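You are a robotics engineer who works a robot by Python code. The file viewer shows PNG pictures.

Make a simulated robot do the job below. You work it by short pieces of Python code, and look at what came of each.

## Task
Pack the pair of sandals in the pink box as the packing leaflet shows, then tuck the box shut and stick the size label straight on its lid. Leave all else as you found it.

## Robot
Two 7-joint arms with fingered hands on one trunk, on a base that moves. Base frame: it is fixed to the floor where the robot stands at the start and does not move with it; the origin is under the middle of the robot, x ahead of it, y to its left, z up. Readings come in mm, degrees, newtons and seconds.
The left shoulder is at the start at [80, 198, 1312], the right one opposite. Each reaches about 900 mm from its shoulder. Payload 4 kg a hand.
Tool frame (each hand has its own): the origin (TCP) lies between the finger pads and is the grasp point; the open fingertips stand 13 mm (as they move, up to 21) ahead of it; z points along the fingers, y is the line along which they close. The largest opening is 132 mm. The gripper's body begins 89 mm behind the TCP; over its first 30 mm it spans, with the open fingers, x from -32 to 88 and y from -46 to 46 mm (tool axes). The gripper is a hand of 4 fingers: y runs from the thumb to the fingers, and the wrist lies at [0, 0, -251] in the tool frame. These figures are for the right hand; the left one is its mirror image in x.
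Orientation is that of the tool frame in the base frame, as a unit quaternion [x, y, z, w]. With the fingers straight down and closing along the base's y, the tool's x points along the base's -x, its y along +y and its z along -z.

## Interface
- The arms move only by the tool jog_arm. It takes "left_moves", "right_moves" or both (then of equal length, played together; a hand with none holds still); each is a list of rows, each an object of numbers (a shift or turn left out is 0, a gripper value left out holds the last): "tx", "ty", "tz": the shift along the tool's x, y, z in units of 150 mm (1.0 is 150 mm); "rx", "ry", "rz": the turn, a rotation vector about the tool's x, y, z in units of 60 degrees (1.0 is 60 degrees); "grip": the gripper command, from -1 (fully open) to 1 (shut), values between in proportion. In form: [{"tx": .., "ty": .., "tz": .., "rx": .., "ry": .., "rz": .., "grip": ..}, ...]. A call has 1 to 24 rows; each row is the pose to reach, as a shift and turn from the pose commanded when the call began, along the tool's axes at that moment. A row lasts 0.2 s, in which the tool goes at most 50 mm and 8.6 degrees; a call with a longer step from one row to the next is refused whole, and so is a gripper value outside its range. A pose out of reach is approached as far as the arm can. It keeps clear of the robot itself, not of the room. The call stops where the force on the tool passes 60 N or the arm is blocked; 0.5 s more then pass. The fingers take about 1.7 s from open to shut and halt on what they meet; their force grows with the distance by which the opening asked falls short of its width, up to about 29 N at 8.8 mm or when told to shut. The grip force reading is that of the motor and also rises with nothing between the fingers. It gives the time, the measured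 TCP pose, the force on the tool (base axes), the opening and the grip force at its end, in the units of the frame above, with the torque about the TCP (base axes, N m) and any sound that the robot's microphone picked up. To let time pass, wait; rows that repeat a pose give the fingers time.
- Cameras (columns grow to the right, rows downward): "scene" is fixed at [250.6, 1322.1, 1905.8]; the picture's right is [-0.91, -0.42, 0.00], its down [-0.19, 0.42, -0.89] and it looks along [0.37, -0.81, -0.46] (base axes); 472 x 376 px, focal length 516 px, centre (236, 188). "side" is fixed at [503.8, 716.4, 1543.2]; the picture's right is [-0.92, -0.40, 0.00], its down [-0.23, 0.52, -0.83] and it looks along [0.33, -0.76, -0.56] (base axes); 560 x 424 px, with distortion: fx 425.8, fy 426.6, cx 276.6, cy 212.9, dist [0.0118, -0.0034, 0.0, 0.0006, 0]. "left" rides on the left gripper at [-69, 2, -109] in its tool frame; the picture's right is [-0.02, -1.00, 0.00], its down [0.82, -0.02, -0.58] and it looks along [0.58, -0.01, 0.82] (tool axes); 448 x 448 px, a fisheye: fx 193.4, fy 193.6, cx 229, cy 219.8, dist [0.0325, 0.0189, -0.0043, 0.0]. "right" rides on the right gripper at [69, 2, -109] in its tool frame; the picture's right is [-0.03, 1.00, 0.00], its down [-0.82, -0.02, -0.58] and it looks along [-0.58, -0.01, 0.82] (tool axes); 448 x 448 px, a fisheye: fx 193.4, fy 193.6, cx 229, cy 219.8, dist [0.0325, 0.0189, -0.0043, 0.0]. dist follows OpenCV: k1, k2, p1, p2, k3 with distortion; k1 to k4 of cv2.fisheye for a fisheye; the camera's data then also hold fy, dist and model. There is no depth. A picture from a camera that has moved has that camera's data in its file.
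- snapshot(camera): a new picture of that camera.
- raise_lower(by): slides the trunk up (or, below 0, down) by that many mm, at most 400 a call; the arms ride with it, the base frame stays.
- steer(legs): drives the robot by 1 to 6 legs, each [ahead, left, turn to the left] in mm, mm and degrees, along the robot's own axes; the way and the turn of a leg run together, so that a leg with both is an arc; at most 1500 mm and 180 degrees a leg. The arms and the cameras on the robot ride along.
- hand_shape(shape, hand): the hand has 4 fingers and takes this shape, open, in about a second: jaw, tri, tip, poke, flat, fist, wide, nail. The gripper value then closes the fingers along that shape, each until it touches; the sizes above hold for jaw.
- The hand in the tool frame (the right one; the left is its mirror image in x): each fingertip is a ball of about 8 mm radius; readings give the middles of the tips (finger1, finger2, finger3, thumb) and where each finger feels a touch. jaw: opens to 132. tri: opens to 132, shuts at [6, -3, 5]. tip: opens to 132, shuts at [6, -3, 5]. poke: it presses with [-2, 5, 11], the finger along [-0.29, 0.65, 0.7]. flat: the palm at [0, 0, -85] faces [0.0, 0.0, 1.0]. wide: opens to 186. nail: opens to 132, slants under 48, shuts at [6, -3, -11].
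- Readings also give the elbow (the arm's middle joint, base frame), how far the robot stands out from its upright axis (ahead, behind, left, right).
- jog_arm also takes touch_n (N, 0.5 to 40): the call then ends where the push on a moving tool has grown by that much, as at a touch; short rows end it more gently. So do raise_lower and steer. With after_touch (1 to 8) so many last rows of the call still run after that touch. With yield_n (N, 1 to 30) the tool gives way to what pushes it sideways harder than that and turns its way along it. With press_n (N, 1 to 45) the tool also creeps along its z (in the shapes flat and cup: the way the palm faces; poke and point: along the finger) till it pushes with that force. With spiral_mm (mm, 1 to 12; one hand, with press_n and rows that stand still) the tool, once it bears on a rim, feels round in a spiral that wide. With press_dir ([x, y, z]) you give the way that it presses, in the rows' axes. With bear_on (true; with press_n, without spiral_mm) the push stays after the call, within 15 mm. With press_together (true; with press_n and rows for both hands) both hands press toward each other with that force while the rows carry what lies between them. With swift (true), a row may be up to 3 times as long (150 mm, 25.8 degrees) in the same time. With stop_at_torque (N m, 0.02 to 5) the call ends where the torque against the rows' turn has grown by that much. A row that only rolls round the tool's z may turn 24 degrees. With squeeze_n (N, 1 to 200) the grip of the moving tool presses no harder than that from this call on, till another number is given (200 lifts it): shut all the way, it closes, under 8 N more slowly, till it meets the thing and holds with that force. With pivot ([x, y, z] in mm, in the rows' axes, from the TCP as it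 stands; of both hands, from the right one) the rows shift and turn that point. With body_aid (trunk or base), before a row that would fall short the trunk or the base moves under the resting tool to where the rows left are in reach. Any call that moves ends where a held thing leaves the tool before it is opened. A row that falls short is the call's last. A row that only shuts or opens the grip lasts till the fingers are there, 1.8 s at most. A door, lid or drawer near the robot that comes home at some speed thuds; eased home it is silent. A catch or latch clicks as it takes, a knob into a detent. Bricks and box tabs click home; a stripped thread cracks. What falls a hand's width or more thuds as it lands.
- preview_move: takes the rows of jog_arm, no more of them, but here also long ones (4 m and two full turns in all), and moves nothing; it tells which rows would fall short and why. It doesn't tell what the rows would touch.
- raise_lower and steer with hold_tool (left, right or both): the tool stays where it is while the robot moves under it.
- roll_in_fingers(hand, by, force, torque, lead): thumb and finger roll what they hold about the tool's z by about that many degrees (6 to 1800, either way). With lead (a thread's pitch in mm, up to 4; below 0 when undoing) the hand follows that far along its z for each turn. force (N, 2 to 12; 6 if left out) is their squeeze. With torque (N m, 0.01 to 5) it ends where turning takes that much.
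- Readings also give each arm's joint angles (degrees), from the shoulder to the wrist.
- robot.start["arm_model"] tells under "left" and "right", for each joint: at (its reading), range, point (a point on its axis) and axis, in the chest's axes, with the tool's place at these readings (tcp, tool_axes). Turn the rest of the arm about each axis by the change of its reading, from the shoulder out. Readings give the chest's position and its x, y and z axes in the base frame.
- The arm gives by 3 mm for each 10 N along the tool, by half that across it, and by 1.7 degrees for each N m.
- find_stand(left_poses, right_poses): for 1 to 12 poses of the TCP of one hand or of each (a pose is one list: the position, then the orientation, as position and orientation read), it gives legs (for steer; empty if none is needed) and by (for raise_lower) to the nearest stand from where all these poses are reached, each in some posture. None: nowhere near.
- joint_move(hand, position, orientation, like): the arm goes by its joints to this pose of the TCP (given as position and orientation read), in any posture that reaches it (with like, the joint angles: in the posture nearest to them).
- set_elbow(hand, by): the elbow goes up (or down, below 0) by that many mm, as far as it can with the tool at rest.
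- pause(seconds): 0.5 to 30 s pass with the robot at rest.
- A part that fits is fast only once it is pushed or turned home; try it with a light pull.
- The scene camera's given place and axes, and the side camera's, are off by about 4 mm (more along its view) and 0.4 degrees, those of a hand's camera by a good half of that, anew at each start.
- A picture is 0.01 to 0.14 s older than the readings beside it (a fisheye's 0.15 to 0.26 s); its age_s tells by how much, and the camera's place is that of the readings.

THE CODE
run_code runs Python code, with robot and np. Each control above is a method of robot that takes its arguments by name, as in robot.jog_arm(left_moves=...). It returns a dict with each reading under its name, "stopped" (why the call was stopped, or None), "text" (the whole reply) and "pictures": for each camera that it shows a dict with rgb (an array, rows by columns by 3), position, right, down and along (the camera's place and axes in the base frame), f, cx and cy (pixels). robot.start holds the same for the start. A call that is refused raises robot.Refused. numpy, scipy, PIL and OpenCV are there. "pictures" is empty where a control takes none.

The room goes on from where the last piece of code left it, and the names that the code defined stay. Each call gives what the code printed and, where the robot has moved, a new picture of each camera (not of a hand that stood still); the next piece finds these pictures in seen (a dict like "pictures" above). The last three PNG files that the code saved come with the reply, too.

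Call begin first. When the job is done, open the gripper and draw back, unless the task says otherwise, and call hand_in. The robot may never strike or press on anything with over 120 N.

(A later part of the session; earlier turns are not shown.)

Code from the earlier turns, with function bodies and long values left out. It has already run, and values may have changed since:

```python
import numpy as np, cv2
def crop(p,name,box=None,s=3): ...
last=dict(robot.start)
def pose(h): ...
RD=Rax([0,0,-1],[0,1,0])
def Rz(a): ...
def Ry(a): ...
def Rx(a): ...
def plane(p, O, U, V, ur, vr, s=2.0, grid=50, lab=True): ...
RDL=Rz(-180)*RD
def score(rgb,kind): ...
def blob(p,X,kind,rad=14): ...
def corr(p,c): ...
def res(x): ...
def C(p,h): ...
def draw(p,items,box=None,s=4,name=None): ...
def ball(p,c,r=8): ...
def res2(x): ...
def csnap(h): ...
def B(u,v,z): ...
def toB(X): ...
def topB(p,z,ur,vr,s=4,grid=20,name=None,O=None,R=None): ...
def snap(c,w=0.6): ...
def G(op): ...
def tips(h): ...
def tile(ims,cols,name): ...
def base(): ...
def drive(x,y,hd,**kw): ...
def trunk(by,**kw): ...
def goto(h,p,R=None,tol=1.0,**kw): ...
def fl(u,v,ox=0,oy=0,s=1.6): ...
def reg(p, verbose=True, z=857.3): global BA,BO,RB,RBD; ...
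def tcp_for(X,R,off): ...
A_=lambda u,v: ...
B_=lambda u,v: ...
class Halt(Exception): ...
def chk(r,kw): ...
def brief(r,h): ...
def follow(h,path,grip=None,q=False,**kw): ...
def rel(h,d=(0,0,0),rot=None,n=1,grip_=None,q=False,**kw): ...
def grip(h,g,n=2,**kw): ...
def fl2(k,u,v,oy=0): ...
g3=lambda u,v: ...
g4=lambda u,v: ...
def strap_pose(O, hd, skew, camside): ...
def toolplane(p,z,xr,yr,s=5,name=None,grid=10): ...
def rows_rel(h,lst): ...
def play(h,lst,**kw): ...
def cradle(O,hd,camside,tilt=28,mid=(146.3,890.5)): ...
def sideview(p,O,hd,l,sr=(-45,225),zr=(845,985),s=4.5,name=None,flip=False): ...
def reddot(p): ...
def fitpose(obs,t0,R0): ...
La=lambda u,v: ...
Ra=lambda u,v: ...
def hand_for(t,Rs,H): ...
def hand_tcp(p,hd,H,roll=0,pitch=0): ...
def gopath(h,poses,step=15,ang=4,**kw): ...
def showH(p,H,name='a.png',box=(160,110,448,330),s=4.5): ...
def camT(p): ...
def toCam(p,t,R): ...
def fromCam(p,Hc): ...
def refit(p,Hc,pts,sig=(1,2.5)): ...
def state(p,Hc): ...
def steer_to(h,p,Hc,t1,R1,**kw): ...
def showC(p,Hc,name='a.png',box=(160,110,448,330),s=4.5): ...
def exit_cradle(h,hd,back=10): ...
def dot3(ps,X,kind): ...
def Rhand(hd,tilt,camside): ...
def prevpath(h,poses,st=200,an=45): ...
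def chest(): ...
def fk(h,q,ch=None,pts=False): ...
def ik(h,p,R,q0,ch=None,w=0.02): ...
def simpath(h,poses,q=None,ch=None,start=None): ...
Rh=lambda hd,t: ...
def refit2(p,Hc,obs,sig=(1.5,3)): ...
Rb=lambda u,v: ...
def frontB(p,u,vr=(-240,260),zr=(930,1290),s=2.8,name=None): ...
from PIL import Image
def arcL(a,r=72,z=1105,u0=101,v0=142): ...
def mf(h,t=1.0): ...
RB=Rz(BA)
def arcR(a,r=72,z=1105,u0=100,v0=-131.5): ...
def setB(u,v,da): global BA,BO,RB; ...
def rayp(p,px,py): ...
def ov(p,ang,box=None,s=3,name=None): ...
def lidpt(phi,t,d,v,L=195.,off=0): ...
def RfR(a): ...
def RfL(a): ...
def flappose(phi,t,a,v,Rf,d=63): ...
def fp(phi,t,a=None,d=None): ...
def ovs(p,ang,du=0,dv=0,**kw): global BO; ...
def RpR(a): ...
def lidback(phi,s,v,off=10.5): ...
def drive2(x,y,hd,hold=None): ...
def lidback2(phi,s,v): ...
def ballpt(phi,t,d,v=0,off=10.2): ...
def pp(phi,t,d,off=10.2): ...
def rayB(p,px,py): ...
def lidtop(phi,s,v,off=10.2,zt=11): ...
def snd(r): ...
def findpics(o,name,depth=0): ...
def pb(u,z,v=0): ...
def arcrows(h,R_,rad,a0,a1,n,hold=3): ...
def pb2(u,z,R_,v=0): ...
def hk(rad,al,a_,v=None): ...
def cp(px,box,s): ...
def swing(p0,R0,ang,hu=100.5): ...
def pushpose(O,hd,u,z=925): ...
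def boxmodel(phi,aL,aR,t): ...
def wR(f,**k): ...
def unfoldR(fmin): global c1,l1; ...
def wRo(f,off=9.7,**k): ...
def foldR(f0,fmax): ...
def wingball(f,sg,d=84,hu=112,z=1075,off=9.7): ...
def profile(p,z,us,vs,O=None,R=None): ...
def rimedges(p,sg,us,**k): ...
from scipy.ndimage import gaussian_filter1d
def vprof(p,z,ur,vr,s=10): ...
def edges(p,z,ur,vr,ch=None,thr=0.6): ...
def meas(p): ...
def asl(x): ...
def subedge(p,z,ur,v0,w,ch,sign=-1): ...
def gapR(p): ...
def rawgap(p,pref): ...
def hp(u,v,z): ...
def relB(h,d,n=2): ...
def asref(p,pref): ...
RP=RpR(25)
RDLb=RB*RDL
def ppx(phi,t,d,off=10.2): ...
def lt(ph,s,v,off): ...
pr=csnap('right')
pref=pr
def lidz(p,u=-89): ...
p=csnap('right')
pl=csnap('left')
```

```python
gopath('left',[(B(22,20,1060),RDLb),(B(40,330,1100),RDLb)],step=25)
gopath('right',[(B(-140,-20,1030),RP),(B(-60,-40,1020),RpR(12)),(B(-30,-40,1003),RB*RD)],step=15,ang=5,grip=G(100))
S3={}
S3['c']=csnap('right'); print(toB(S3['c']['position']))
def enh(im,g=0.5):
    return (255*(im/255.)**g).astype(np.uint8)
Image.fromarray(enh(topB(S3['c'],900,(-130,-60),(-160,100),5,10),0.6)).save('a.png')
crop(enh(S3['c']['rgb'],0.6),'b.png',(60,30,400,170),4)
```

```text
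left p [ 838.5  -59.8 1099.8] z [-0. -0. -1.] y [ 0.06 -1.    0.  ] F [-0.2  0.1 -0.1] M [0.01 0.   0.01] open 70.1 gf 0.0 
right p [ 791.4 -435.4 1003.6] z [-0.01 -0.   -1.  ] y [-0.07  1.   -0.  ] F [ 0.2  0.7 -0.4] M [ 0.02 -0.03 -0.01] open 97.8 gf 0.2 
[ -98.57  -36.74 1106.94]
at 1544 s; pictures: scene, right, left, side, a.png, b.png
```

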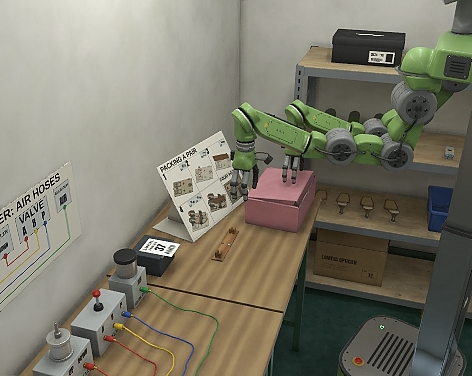

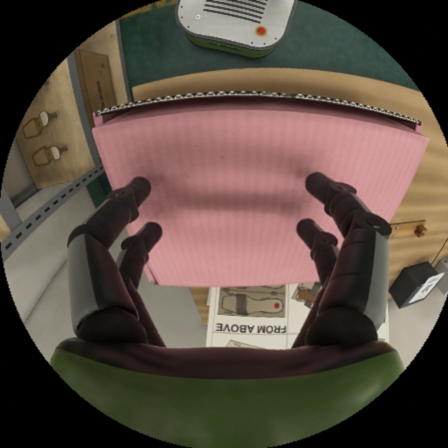

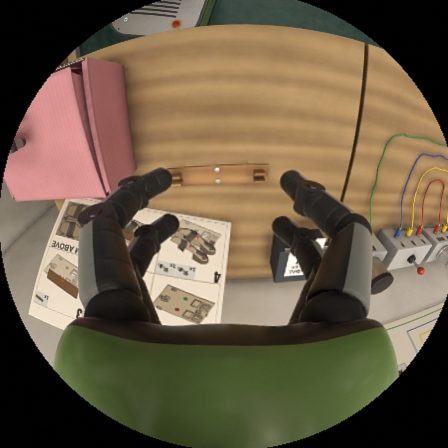

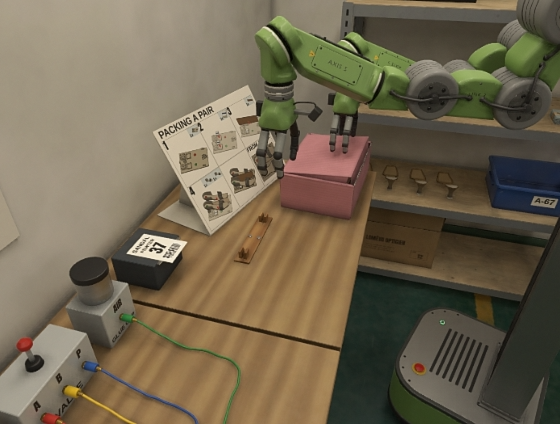

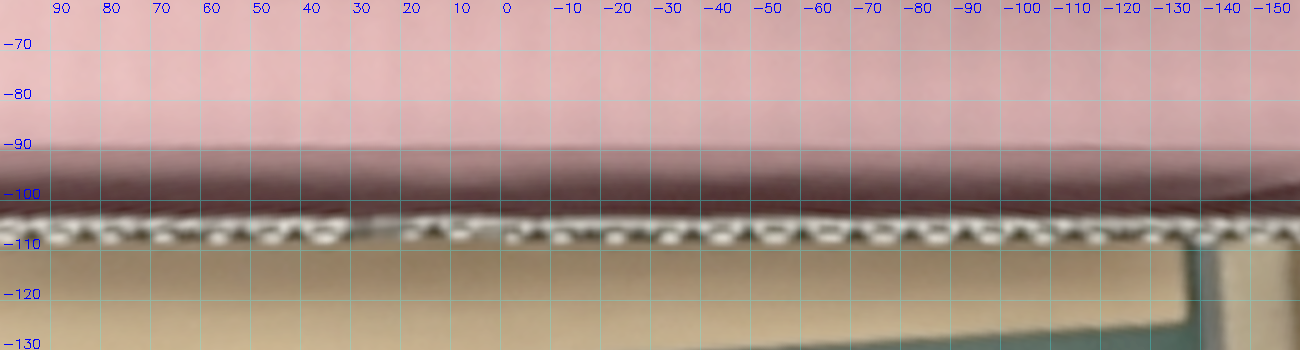

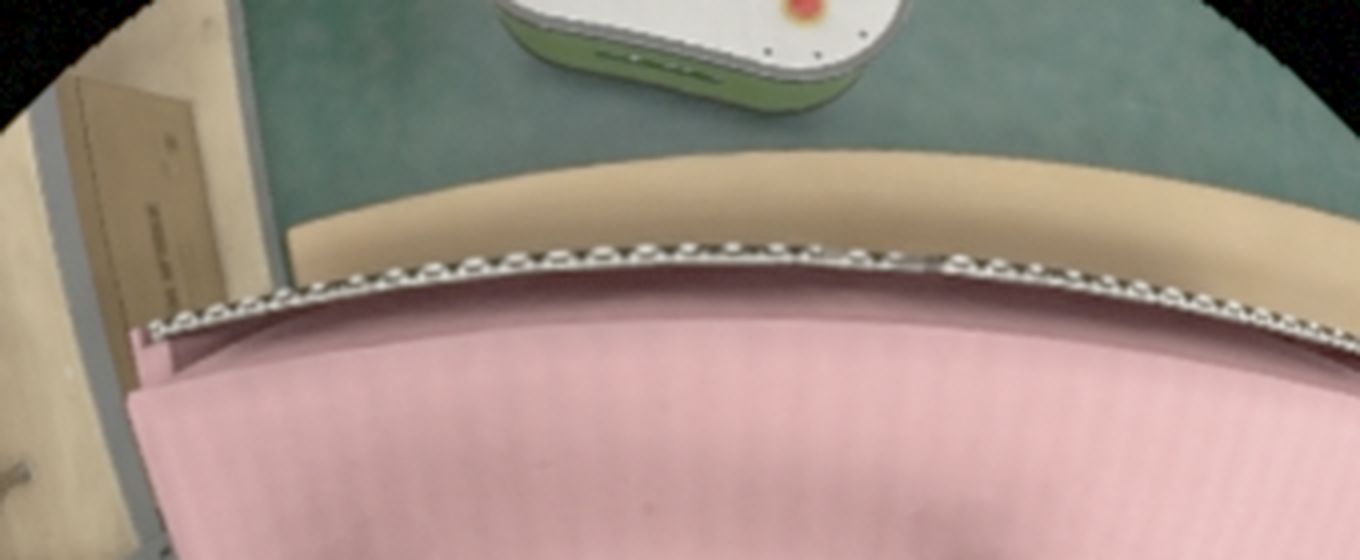

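```python
def camto(u,v,z,R_):
    return (B(u,v,z)-R_.apply([69,2,-109]),R_)
R0_=RB*RD
for k,(u,v,z,a) in {'R1':(-98,-136,1108,0),'R2':(-150,-136,1085,15)}.items():
    gopath('right',[camto(u,v,z,RpR(a))],step=15,ang=5)
    S3[k]=csnap('right'); print(k,toB(S3[k]['position']).round(1),toB(pose('right')[0]).round(1))
ims=[enh(topB(S3[k],880,(-130,-20),(-165,-105),9,10),0.55) for k in ('R1','R2')]
tile(ims,2,'a.png')
crop(enh(S3['R1']['rgb'],0.6),'b.png',(170,50,290,170),8)
crop(enh(S3['R2']['rgb'],0.6),'c.png',(170,70,290,190),8)
```

```text
right p [ 802.  -534.1  998.9] z [ 0.01  0.01 -1.  ] y [-0.07  1.    0.01] F [-0.3 -0.4 -0.6] M [0.05 0.   0.  ] open 97.8 gf 0.0 
R1 [ -96.5 -134.4 1102.9] [ -28.4 -138.9  999.1]
right p [ 775.6 -533.5  999.3] z [ 0.26  0.02 -0.97] y [-0.07  1.   -0.  ] F [-1.4 -0.5  2.5] M [0.13 0.03 0.02] open 97.8 gf 0.0 
    touch [[23.9, 62.4, 12.7], None, None, None]
R2 [-147.3 -133.7 1083.8] [ -54.6 -136.8  999.1]
at 1548 s; pictures: scene, right, side, a.png, b.png, c.png
```

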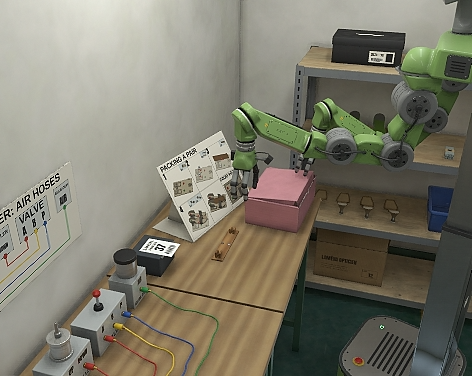

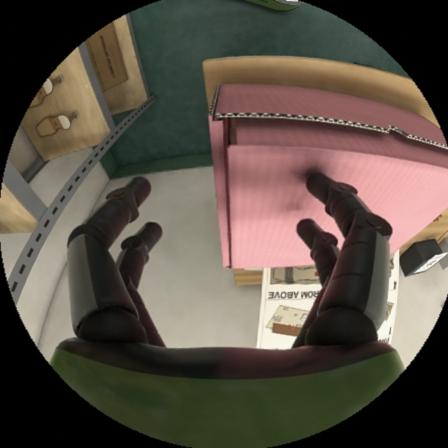

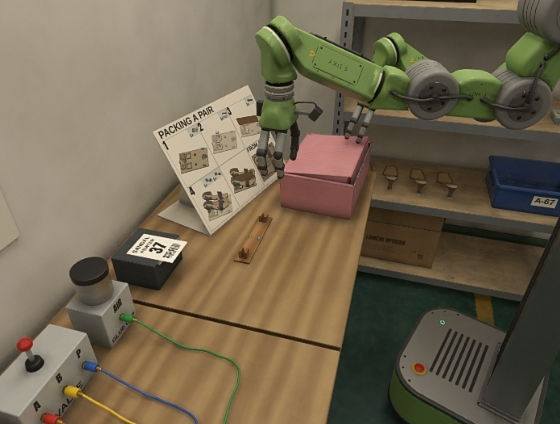

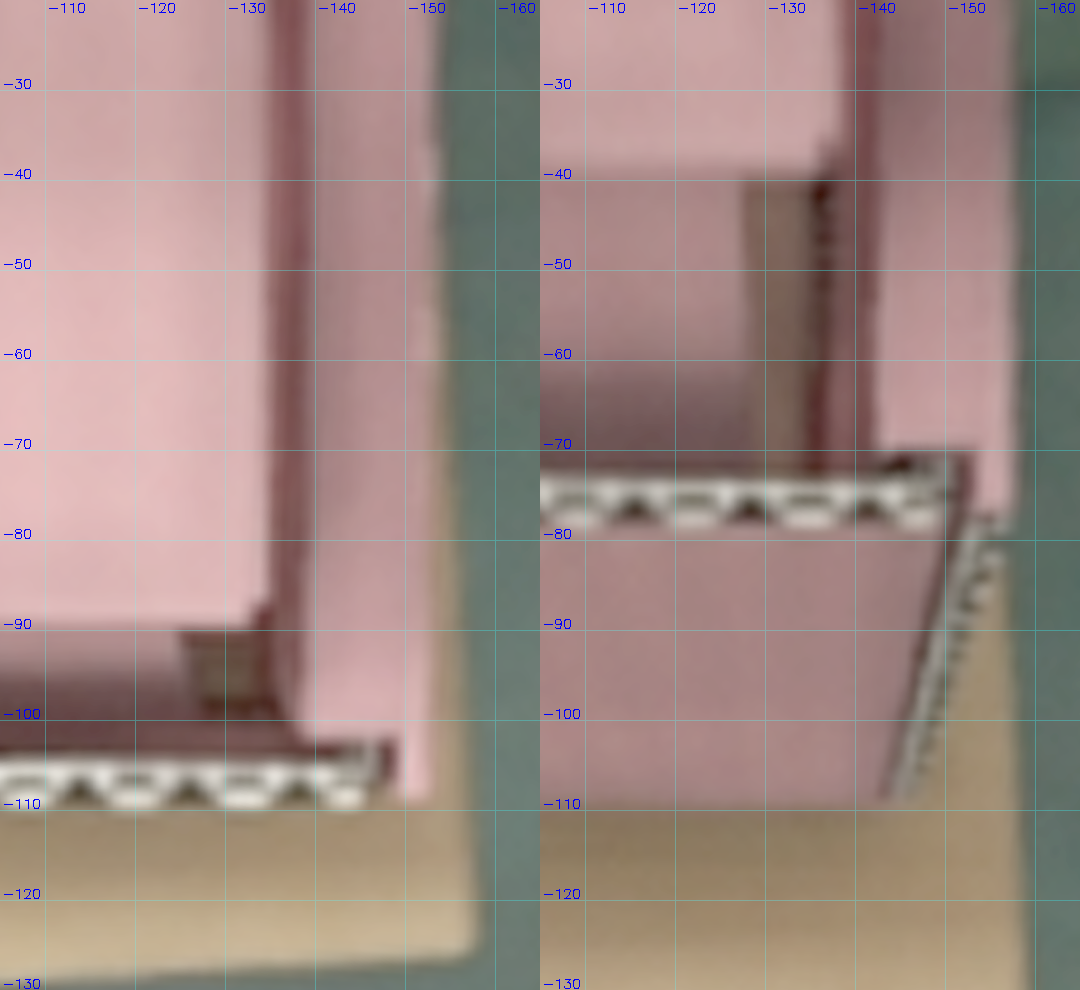

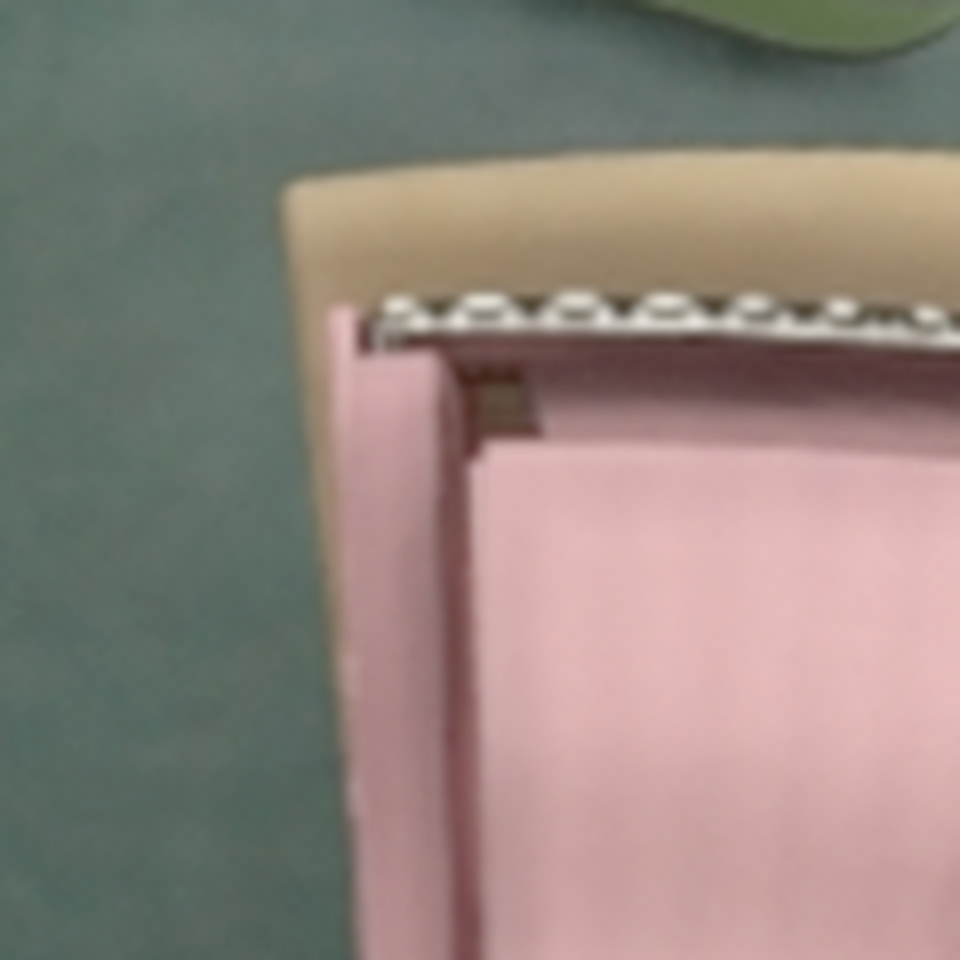

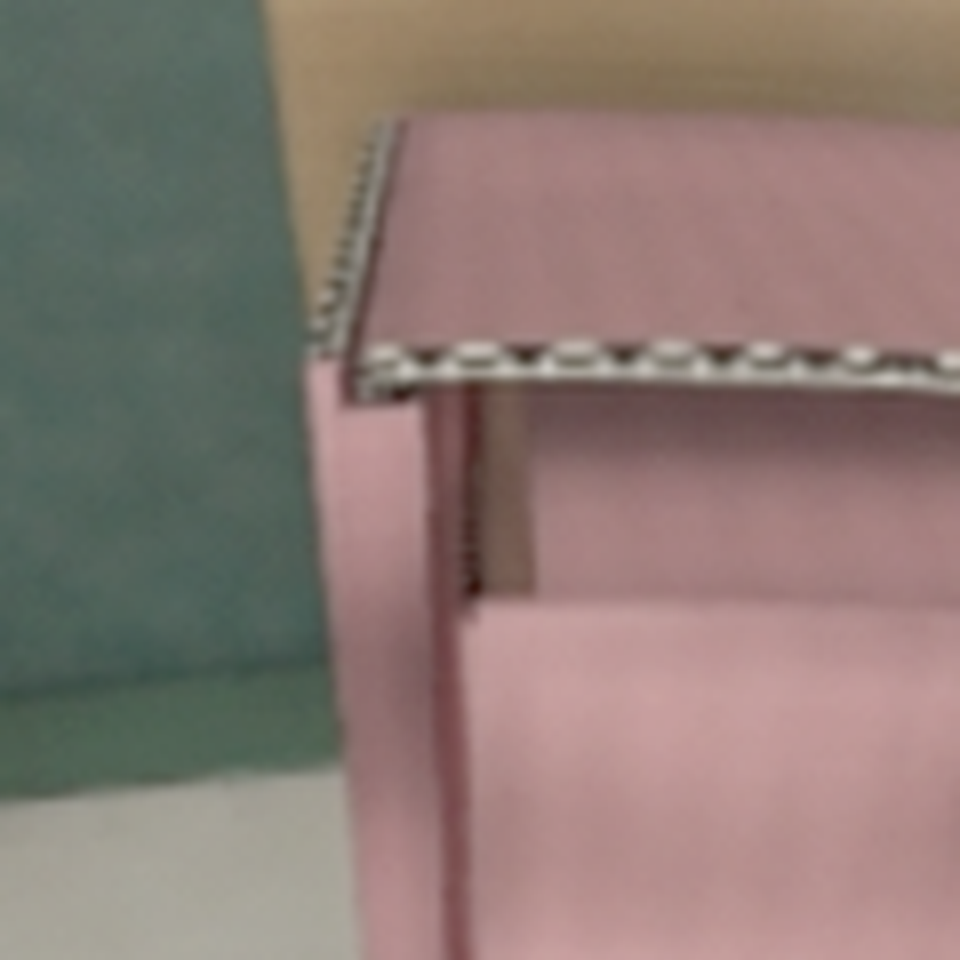

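```python
relB('right',[0,0,12],3)
gopath('right',[camto(-165,-128,1075,RpR(35)),camto(-168,-128,1046,RpR(45))],step=10,ang=4)
SR=[]
for v in (-128,-131,-125):
    gopath('right',[camto(-168,v-2,1046,RpR(45))],step=3)
    p=csnap('right'); SR.append(p); print(toB(p['position']).round(1))
ims=[enh(frontB(p,-7,(-150,-112),(840,905),11),0.6) for p in SR]
tile(ims,3,'a.png')
crop(enh(SR[0]['rgb'],0.6),'b.png',(180,70,280,170),9)
```

```text
right p [ 786.  -525.2 1017.6] z [ 0.7   0.05 -0.71] y [-0.07  1.   -0.  ] F [-0.5 -0.2 -0.2] M [-0.05 -0.01  0.02] open 100.1 gf 0.0 
right p [ 788.3 -528.9 1018.2] z [ 0.7   0.05 -0.71] y [-0.07  1.   -0.  ] F [0.1 1.  0.8] M [0.   0.02 0.  ] open 100.1 gf 0.1 
[-162.7 -128.  1044.4]
right p [ 787.3 -528.2 1018.4] z [ 0.71  0.05 -0.7 ] y [-0.08  1.    0.  ] F [-0.7  0.1  1.6] M [0.05 0.01 0.01] open 100.1 gf 0.1 
[-163.6 -129.7 1041.8]
right p [ 787.2 -525.8 1017.8] z [ 0.7   0.05 -0.71] y [-0.07  1.    0.01] F [ 0.4  0.5 -0.3] M [ 0.    0.01 -0.01] open 100.1 gf 0.1 
[-162.7 -126.5 1042.1]
at 1555 s; pictures: scene, right, side, a.png, b.png
```

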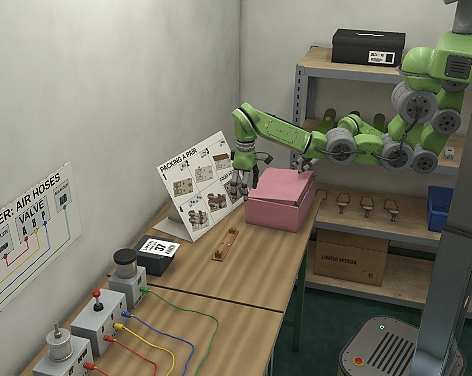

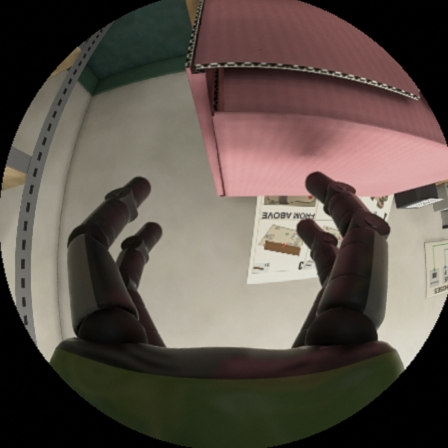

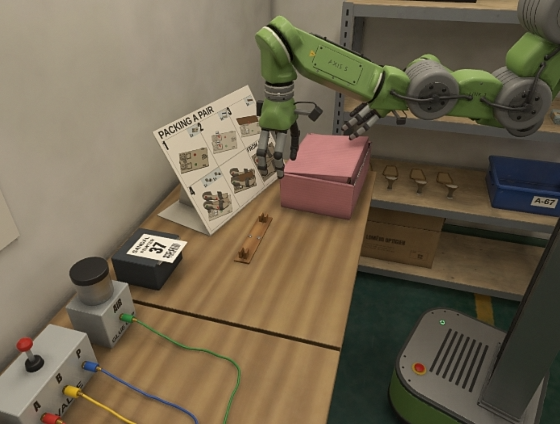

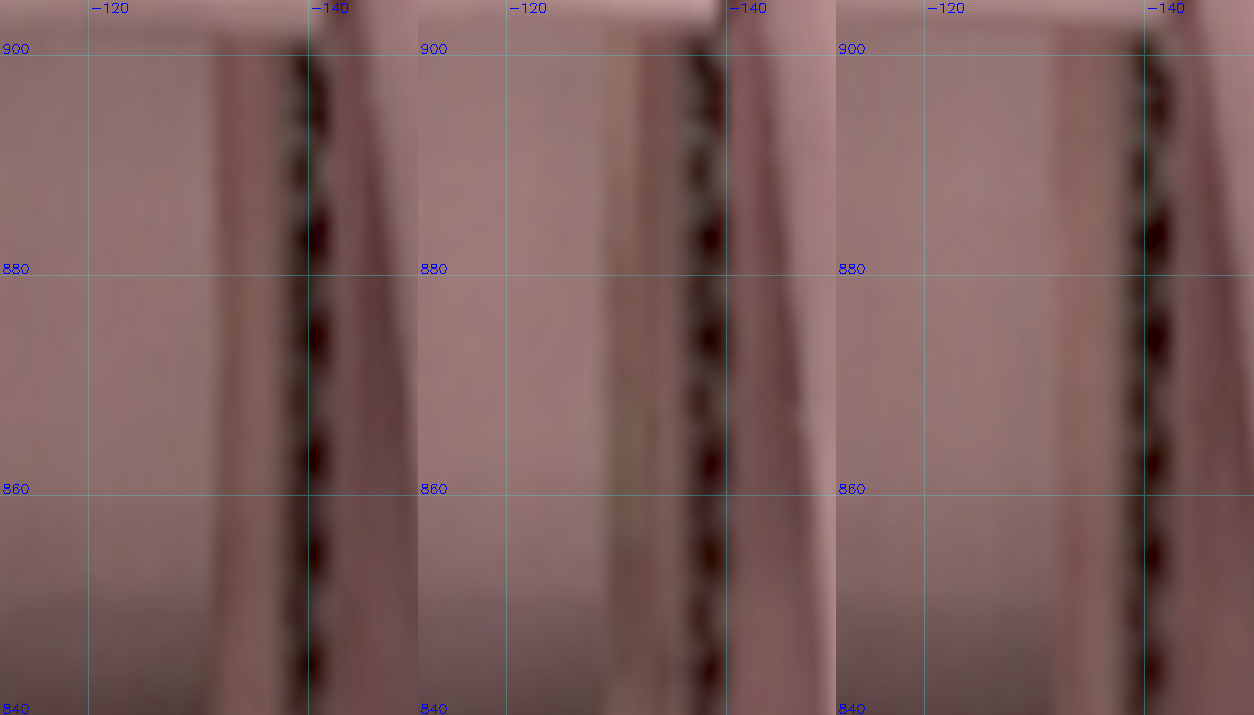

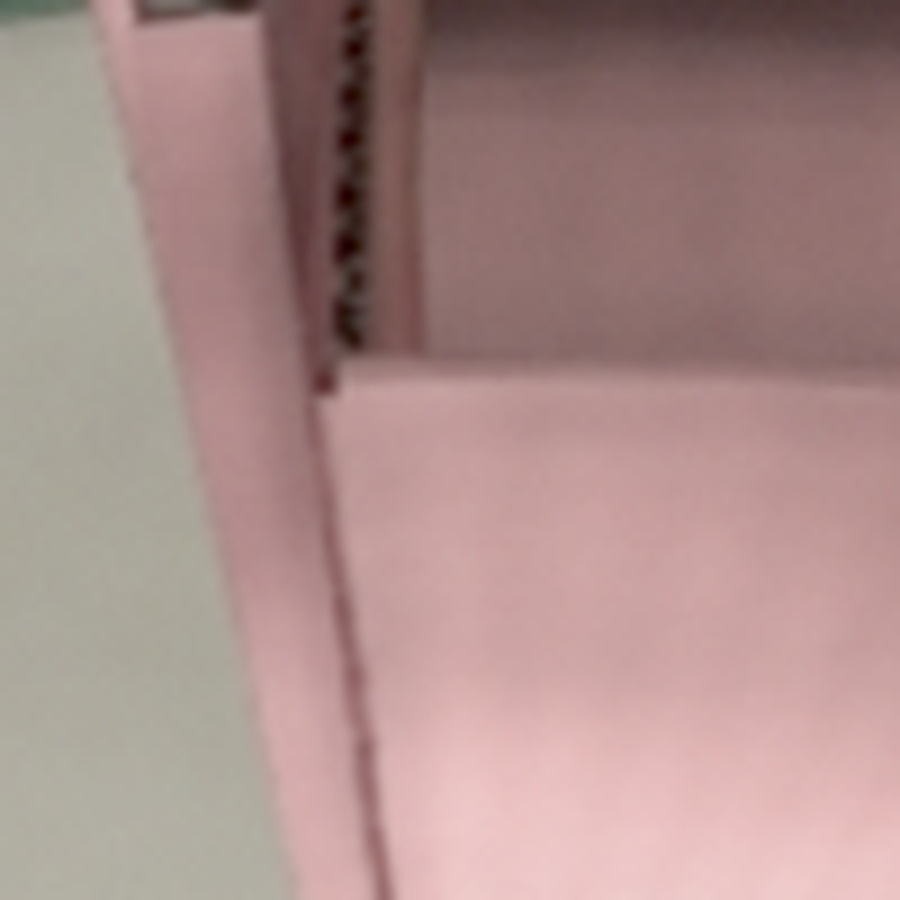

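```python
for v in (-131.5,-133):
    gopath('right',[camto(-168,v-2,1046,RpR(45))],step=3)
    p=csnap('right'); SR.append(p); print(toB(p['position']).round(1))
ims=[enh(frontB(p,-7,(-150,-112),(840,905),11),0.6) for p in [SR[1]]+SR[3:]]
tile(ims,3,'a.png')
prevpath('right',[camto(-168,-130,1056,RpR(45)),camto(-168,128,1056,RpR(45))])
```

```text
right p [ 790.5 -531.8 1016.9] z [ 0.7   0.05 -0.71] y [-0.07  1.    0.01] F [-0.6  0.7  0.4] M [ 0.01 -0.01  0.02] open 100.1 gf 0.1 
[-163.1 -132.6 1041.6]
right p [ 788.1 -533.5 1018.1] z [ 0.71  0.05 -0.71] y [-0.07  1.   -0.01] F [-0.2  0.3  0.2] M [-0.01  0.02  0.  ] open 100.1 gf 0.1 
[-163.7 -132.2 1043. ]
[1, 3] every row is in reach
at 1558 s; pictures: scene, right, side, a.png
```

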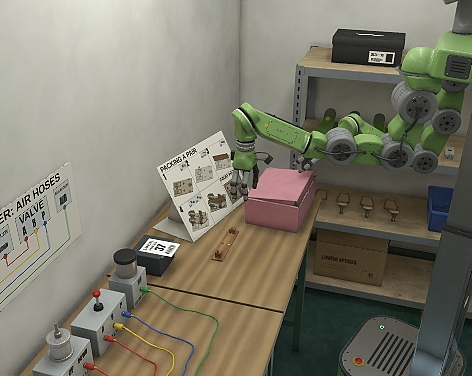

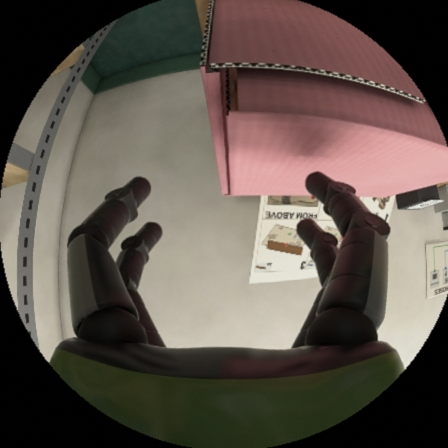

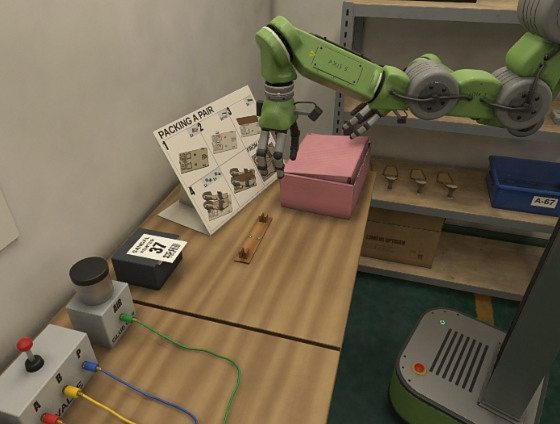

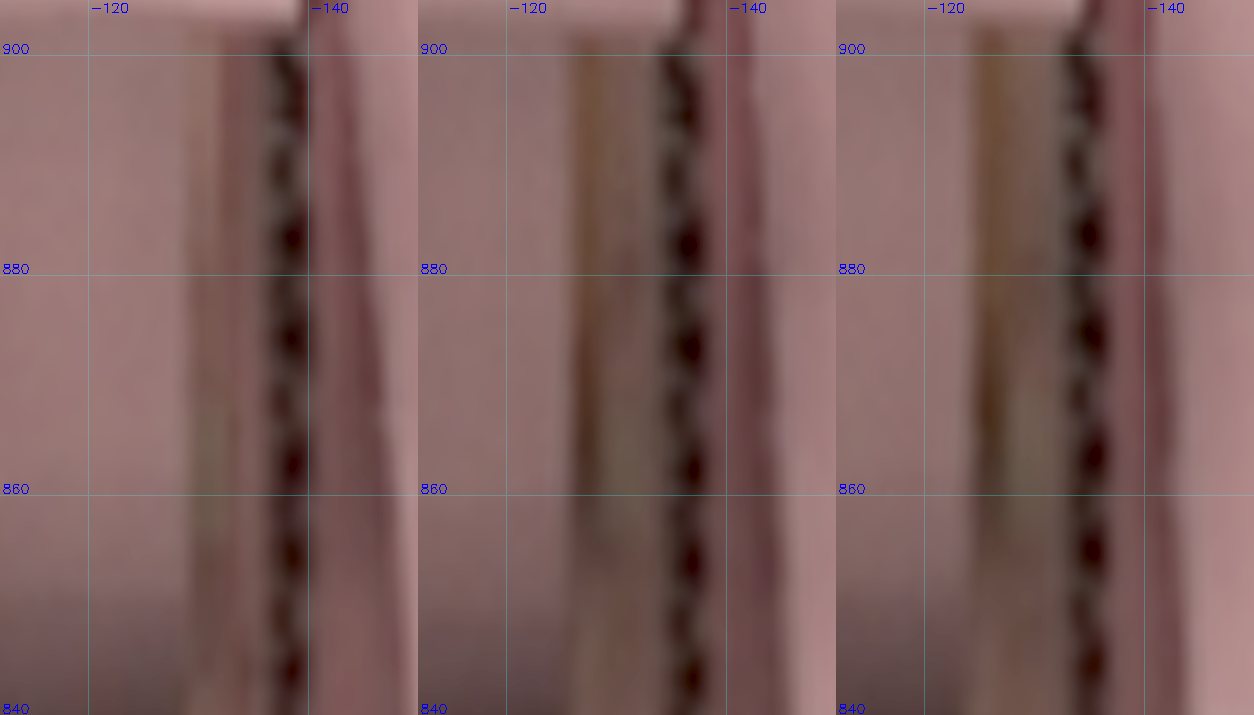

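```python
gopath('left',[(B(40,450,1120),RDLb)],step=25)
gopath('right',[camto(-168,-130,1056,RpR(45)),camto(-168,124,1056,RpR(45))],step=20)
SL=[]
for v in (128,130,132,134):
    gopath('right',[camto(-168,v-2,1046,RpR(45))],step=3)
    p=csnap('right'); SL.append(p); print(toB(p['position']).round(1))
ims=[enh(frontB(p,-7,(116,148),(840,905),10),0.5) for p in SL]
tile(ims,4,'a.png')
```

```text
left p [ 830.8   58.  1119.2] z [ 0. -0. -1.] y [ 0.07 -1.    0.  ] F [ 0.3 -0.1 -0.2] M [ 0.02 -0.02  0.02] open 70.1 gf 0.1 
right p [ 771.6 -275.4 1028.8] z [ 0.7   0.05 -0.71] y [-0.06  1.   -0.  ] F [-0.4  0.2  0.4] M [-0.02 -0.01  0.01] open 100.1 gf 0.1 
right p [ 769.2 -270.2 1017.6] z [ 0.7   0.05 -0.71] y [-0.07  1.    0.  ] F [ 0.4 -0.3  0.4] M [0.01 0.   0.  ] open 100.1 gf 0.1 
[-165.3  129.7 1044.6]
right p [ 769.5 -270.6 1017.9] z [ 0.7   0.05 -0.71] y [-0.08  1.   -0.  ] F [ 0.1  0.2 -0.1] M [ 0.   -0.01  0.  ] open 100.1 gf 0.0 
[-164.7  128.8 1043.2]
right p [ 768.2 -269.2 1016.2] z [ 0.71  0.05 -0.7 ] y [-0.07  1.   -0.  ] F [0. 0. 0.] M [-0.02  0.01 -0.01] open 100.1 gf 0.2 
[-165.2  131.3 1041.1]
right p [ 770.8 -266.4 1018.5] z [ 0.71  0.05 -0.7 ] y [-0.06  1.   -0.  ] F [ 0.1 -0.4 -0.1] M [ 0.01 -0.01  0.01] open 100.1 gf 0.0 
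[-162.8  135.2 1043.5]
at 1569 s; pictures: scene, right, left, side, a.png
```

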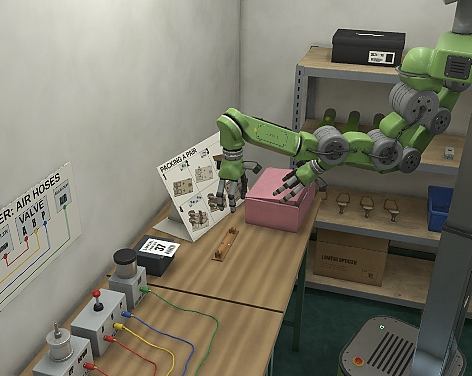

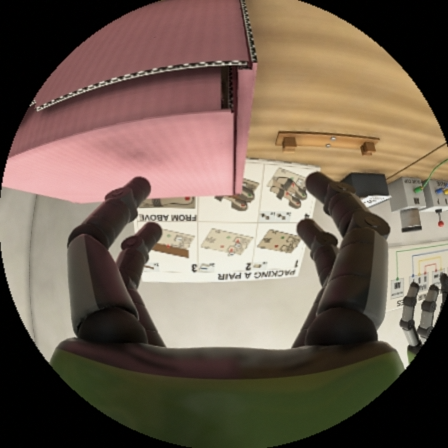

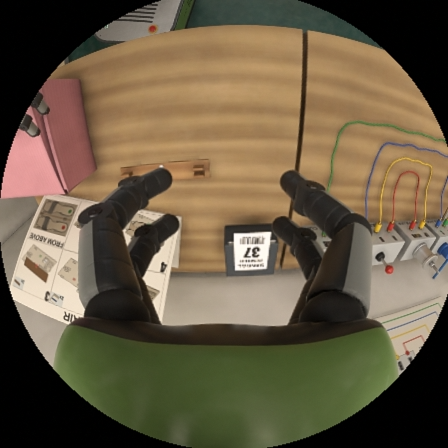

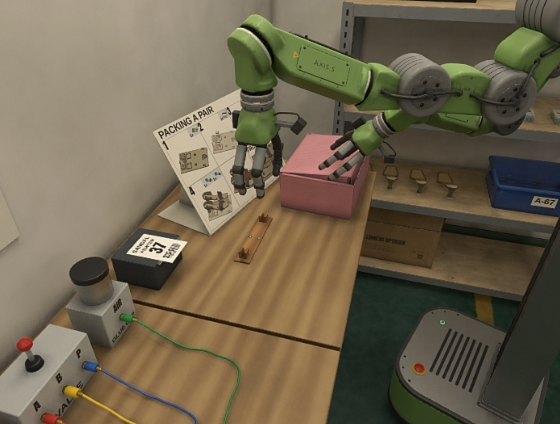

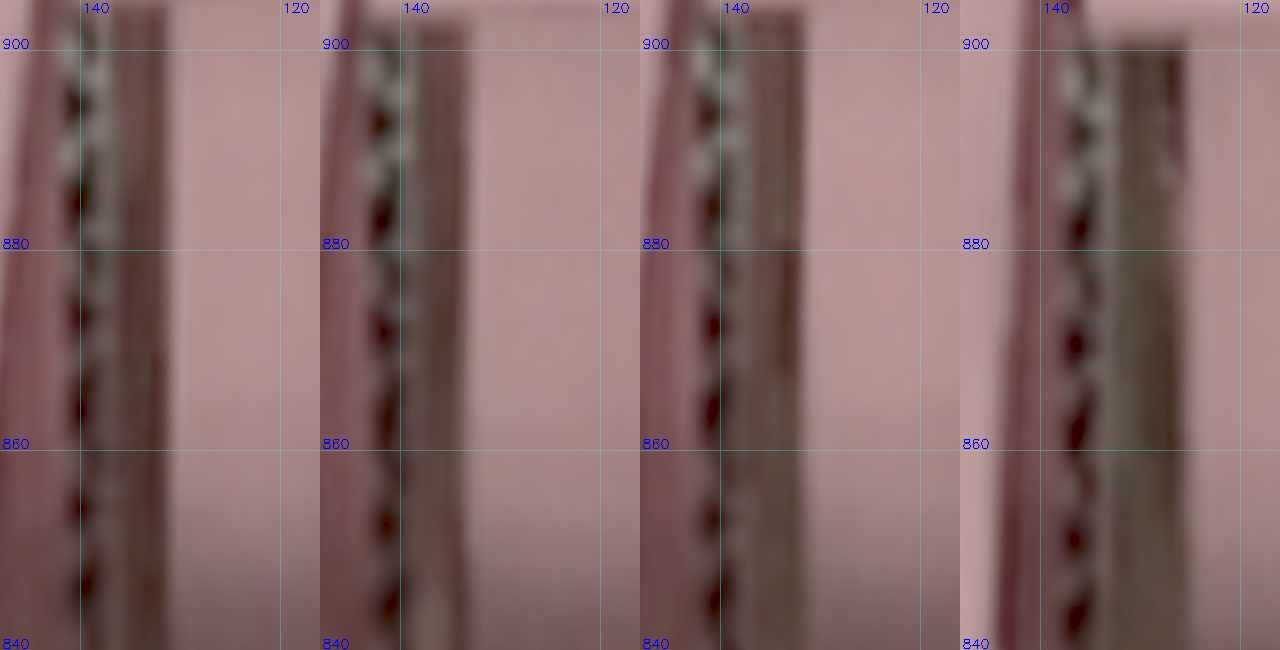

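```python
gopath('right',[camto(-168,120,1075,RpR(45)),camto(-168,-100,1100,RpR(45)),(B(-40,-170,1060),RpR(10))],step=25,ang=5,grip=G(20))
print(last['right_elbow'],last['left_elbow'])
drive2(232,-420,2)
print(toB(pose('right')[0]),toB(pose('left')[0]),last['right_elbow'],last['left_elbow'])
HU=104.5; HZ=959
def sidept(phi,s=172,d=4.5):
    ph=np.radians(phi)
    return HU-s*np.sin(ph)-d*np.cos(ph), HZ+s*np.cos(ph)-d*np.sin(ph)
def pit(phi): return float(np.interp(phi,[-25,20,84],[16,12,0]))
def sideP(h,phi,gap=0,dz=0,roll=22):
    u,z=sidept(phi); a=pit(phi)
    if h=='left':
        R_=RB*Ry(-a)*Rx(-roll)*Rz(-84)*RDL; return (B(u,144.4+gap,z+dz)-R_.apply([18,18.3,5]),R_)
    R_=RB*Ry(-a)*Rx(roll)*Rz(84)*RD; return (B(u,-144.4-gap,z+dz)-R_.apply([-18,18.3,5]),R_)
for h in ('left','right'):
    prevpath(h,[sideP(h,84,25,60),sideP(h,84,10)]+[sideP(h,ph) for ph in (84,60,40,20,0,-22)])
```

```text
right p [ 794.1 -565.4 1059.2] z [ 0.17  0.02 -0.98] y [-0.07  1.    0.01] F [-0.3  0.2 -0.4] M [-0.01 -0.03  0.  ] open 19.6 gf 0.0 
[479.6, -609.4, 1157.8] [581.4, -108.1, 1289.3]
drive None [ 229.8 -417.3    1.9] [ 234.3 -415.6 1413.3]
[ -35.05  -32.04 1059.4 ] [-105.7  586.2 1119.8] [494.6, -544.1, 1156.0] [473.7, -35.1, 1288.9]
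[3, 4, 5, 6, 7, 8, 9, 10] every row is in reach
[2, 3, 4, 5, 6, 7, 8, 9] right hand would fall short: row 9 (row 9: joint 5 at its end (1 is at the shoulder); short by 26.0 mm and 1.0 degrees; another posture of the arm reaches the last pose; with body_aid the robot looks for a place from which the rows are in reach)
at 1575 s; pictures: scene, right, left, side
```

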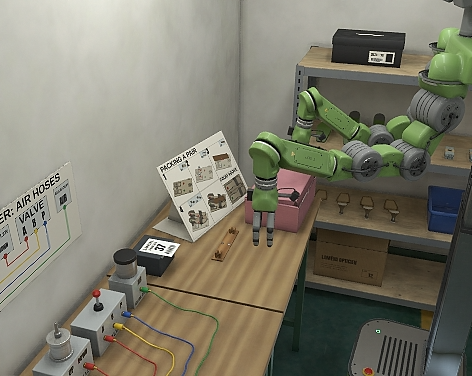

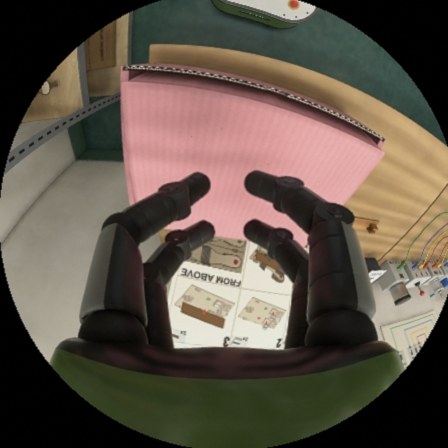

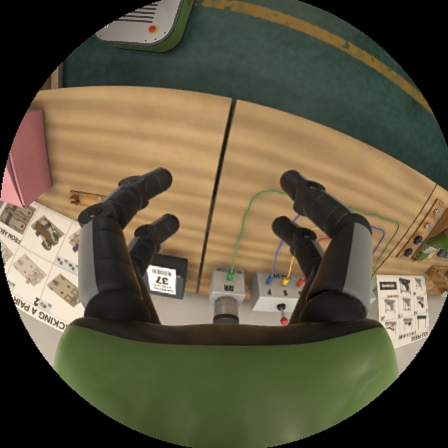

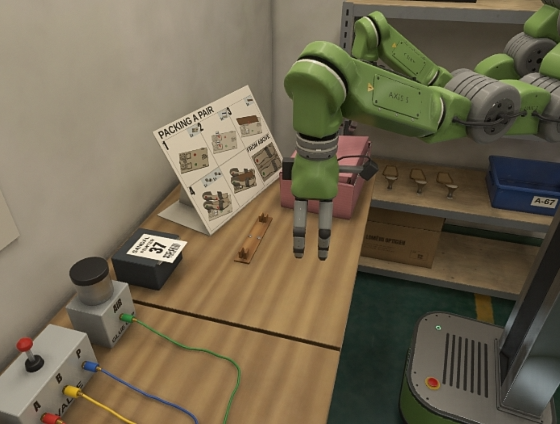

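```python
for pe,roll in ((25,22),(32,22),(25,16)):
    def pit(phi,pe=pe): return float(np.interp(phi,[-20,20,84],[pe,pe*0.7,0]))
    print(pe,roll)
    for h in ('left','right'):
        prevpath(h,[sideP(h,84,25,60,roll),sideP(h,84,10,0,roll)]+[sideP(h,ph,0,0,roll) for ph in (84,60,40,20,10,0,-10,-19)])
print(last['right_joint angles'],last['left_joint angles'])
```

```text
25 22
[3, 4, 5, 6, 7, 8, 9, 10, 11, 12] every row is in reach
[2, 3, 4, 5, 6, 7, 8, 9, 10, 11] right hand would fall short: row 11 (row 11: joint 5 at its end (1 is at the shoulder); short by 27.0 mm and 2.0 degrees; another posture of the arm reaches the last pose; with body_aid the robot looks for a place from which the rows are in reach)
32 22
[3, 4, 5, 6, 7, 8, 9, 10, 11, 12] every row is in reach
[2, 3, 4, 5, 6, 7, 8, 9, 10, 11] right hand would fall short: row 10, 11 (row 10: joint 5 at its end (1 is at the shoulder); short by 19.0 mm and 2.0 degrees; another posture of the arm reaches the last pose; with body_aid the robot looks for a place from which the rows are in reach)
25 16
[3, 4, 5, 6, 7, 8, 9, 10, 11, 12] every row is in reach
[2, 3, 4, 5, 6, 7, 8, 9, 10, 11] every row is in reach
[-19.4, 15.9, 29.6, 80.4, 112.8, 155.9, 26.4] [45.3, 28.1, 58.6, 25.7, 59.5, -147.2, -60.2]
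at 1575 s; pictures: scene, side
```

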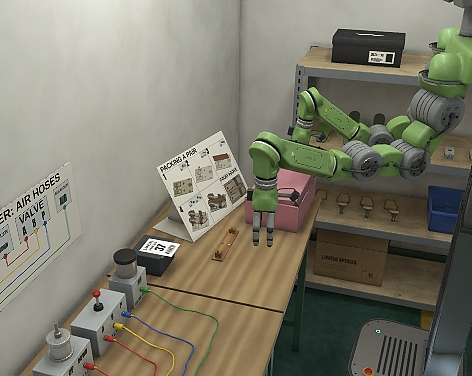

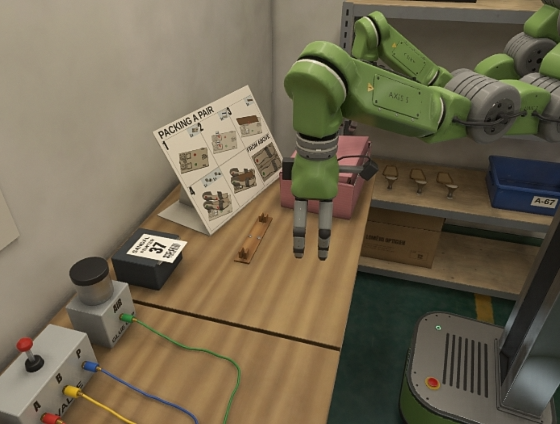

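```python
def pit(phi): return float(np.interp(phi,[-20,20,84],[23,15,0]))
RO=17
def sP(h,phi,gap=0,dz=0): return sideP(h,phi,gap,dz,RO)
gopath('left',[sP('left',84,120,110),sP('left',84,25,50)],step=25,ang=6,grip=G(20))
gopath('right',[sP('right',84,25,75),sP('right',84,25,50)],step=25,ang=6,grip=G(20))
print(last['right_elbow'],last['left_elbow'])
gopath('left',[sP('left',84,10,12)],step=8); gopath('left',[sP('left',84,10,0)],step=3,touch_n=2)
gopath('right',[sP('right',84,10,12)],step=8); gopath('right',[sP('right',84,10,0)],step=3,touch_n=2)
print(last['left_fingertips'],last['right_fingertips'])
def ballB(h):
    p,R_=pose(h); t=last[h+'_fingertips']; x=18 if h=='left' else -18
    k=int(np.argmin([np.linalg.norm(np.array(a)-[x,18,5]) for a in t])); return toB(p+R_.apply(t[k])).round(1)
print(ballB('left'),ballB('right'),sidept(84))
crop(csnap('left'),'a.png',None,2); crop(csnap('right'),'b.png',None,2)
for h in ('left','right'): prevpath(h,[sP(h,ph) for ph in (84,60,40,20,10,0,-10,-19)])
```

```text
left p [ 757.5 -207.2 1021.4] z [ 0.02 -0.29 -0.96] y [-0.99 -0.17  0.03] F [-0.1 -0.2 -0.5] M [-0.02  0.05 -0.03] open 20.3 gf 0.0 
right p [ 784.2 -585.9 1019.9] z [-0.02  0.29 -0.96] y [-1.    0.03  0.03] F [-0.6 -0.3 -0.2] M [ 0.05  0.04 -0.03] open 19.6 gf 0.0 
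[488.5, -632.8, 1178.5] [451.6, -187.8, 1212.5]
left p [ 757.1 -222.2  983.8] z [ 0.02 -0.29 -0.96] y [-0.99 -0.17  0.03] F [ 0.6  1.7 -0.7] M [-0.02  0.    0.02] open 20.3 gf 0.0 
left p [ 757.6 -222.1  970.9] z [ 0.02 -0.29 -0.96] y [-0.99 -0.17  0.03] F [-0.4  0.4 -0.4] M [-0.04  0.01  0.  ] open 20.3 gf 0.0 
right p [ 782.3 -571.1  985.7] z [-0.02  0.29 -0.96] y [-1.    0.03  0.03] F [ 0.   0.7 -0.3] M [-0.02  0.02  0.03] open 19.6 gf 0.0 
right p [ 781.2 -570.5  970.5] z [-0.02  0.3  -0.95] y [-1.    0.03  0.03] F [-0.8  0.1  0.4] M [ 0.02 -0.02 -0.05] open 19.6 gf 0.0 
[[-18.5, 16.9, 4.5], [17.6, 18.1, 6.1], [18.1, -18.0, 5.8], [-19.1, -17.9, 4.5]] [[18.2, 17.7, 4.9], [-17.7, 18.1, 4.9], [-17.7, -18.4, 4.8], [18.1, -17.5, 4.9]]
[-66.9 154.7 970.8] [ -67.8 -154.   971.7] (np.float64(-67.02814408804744), np.float64(972.5035471528792))
[1, 2, 3, 4, 5, 6, 7, 8] every row is in reach
[1, 2, 3, 4, 5, 6, 7, 8] every row is in reach
at 1593 s; pictures: scene, right, left, side, a.png, b.png
```

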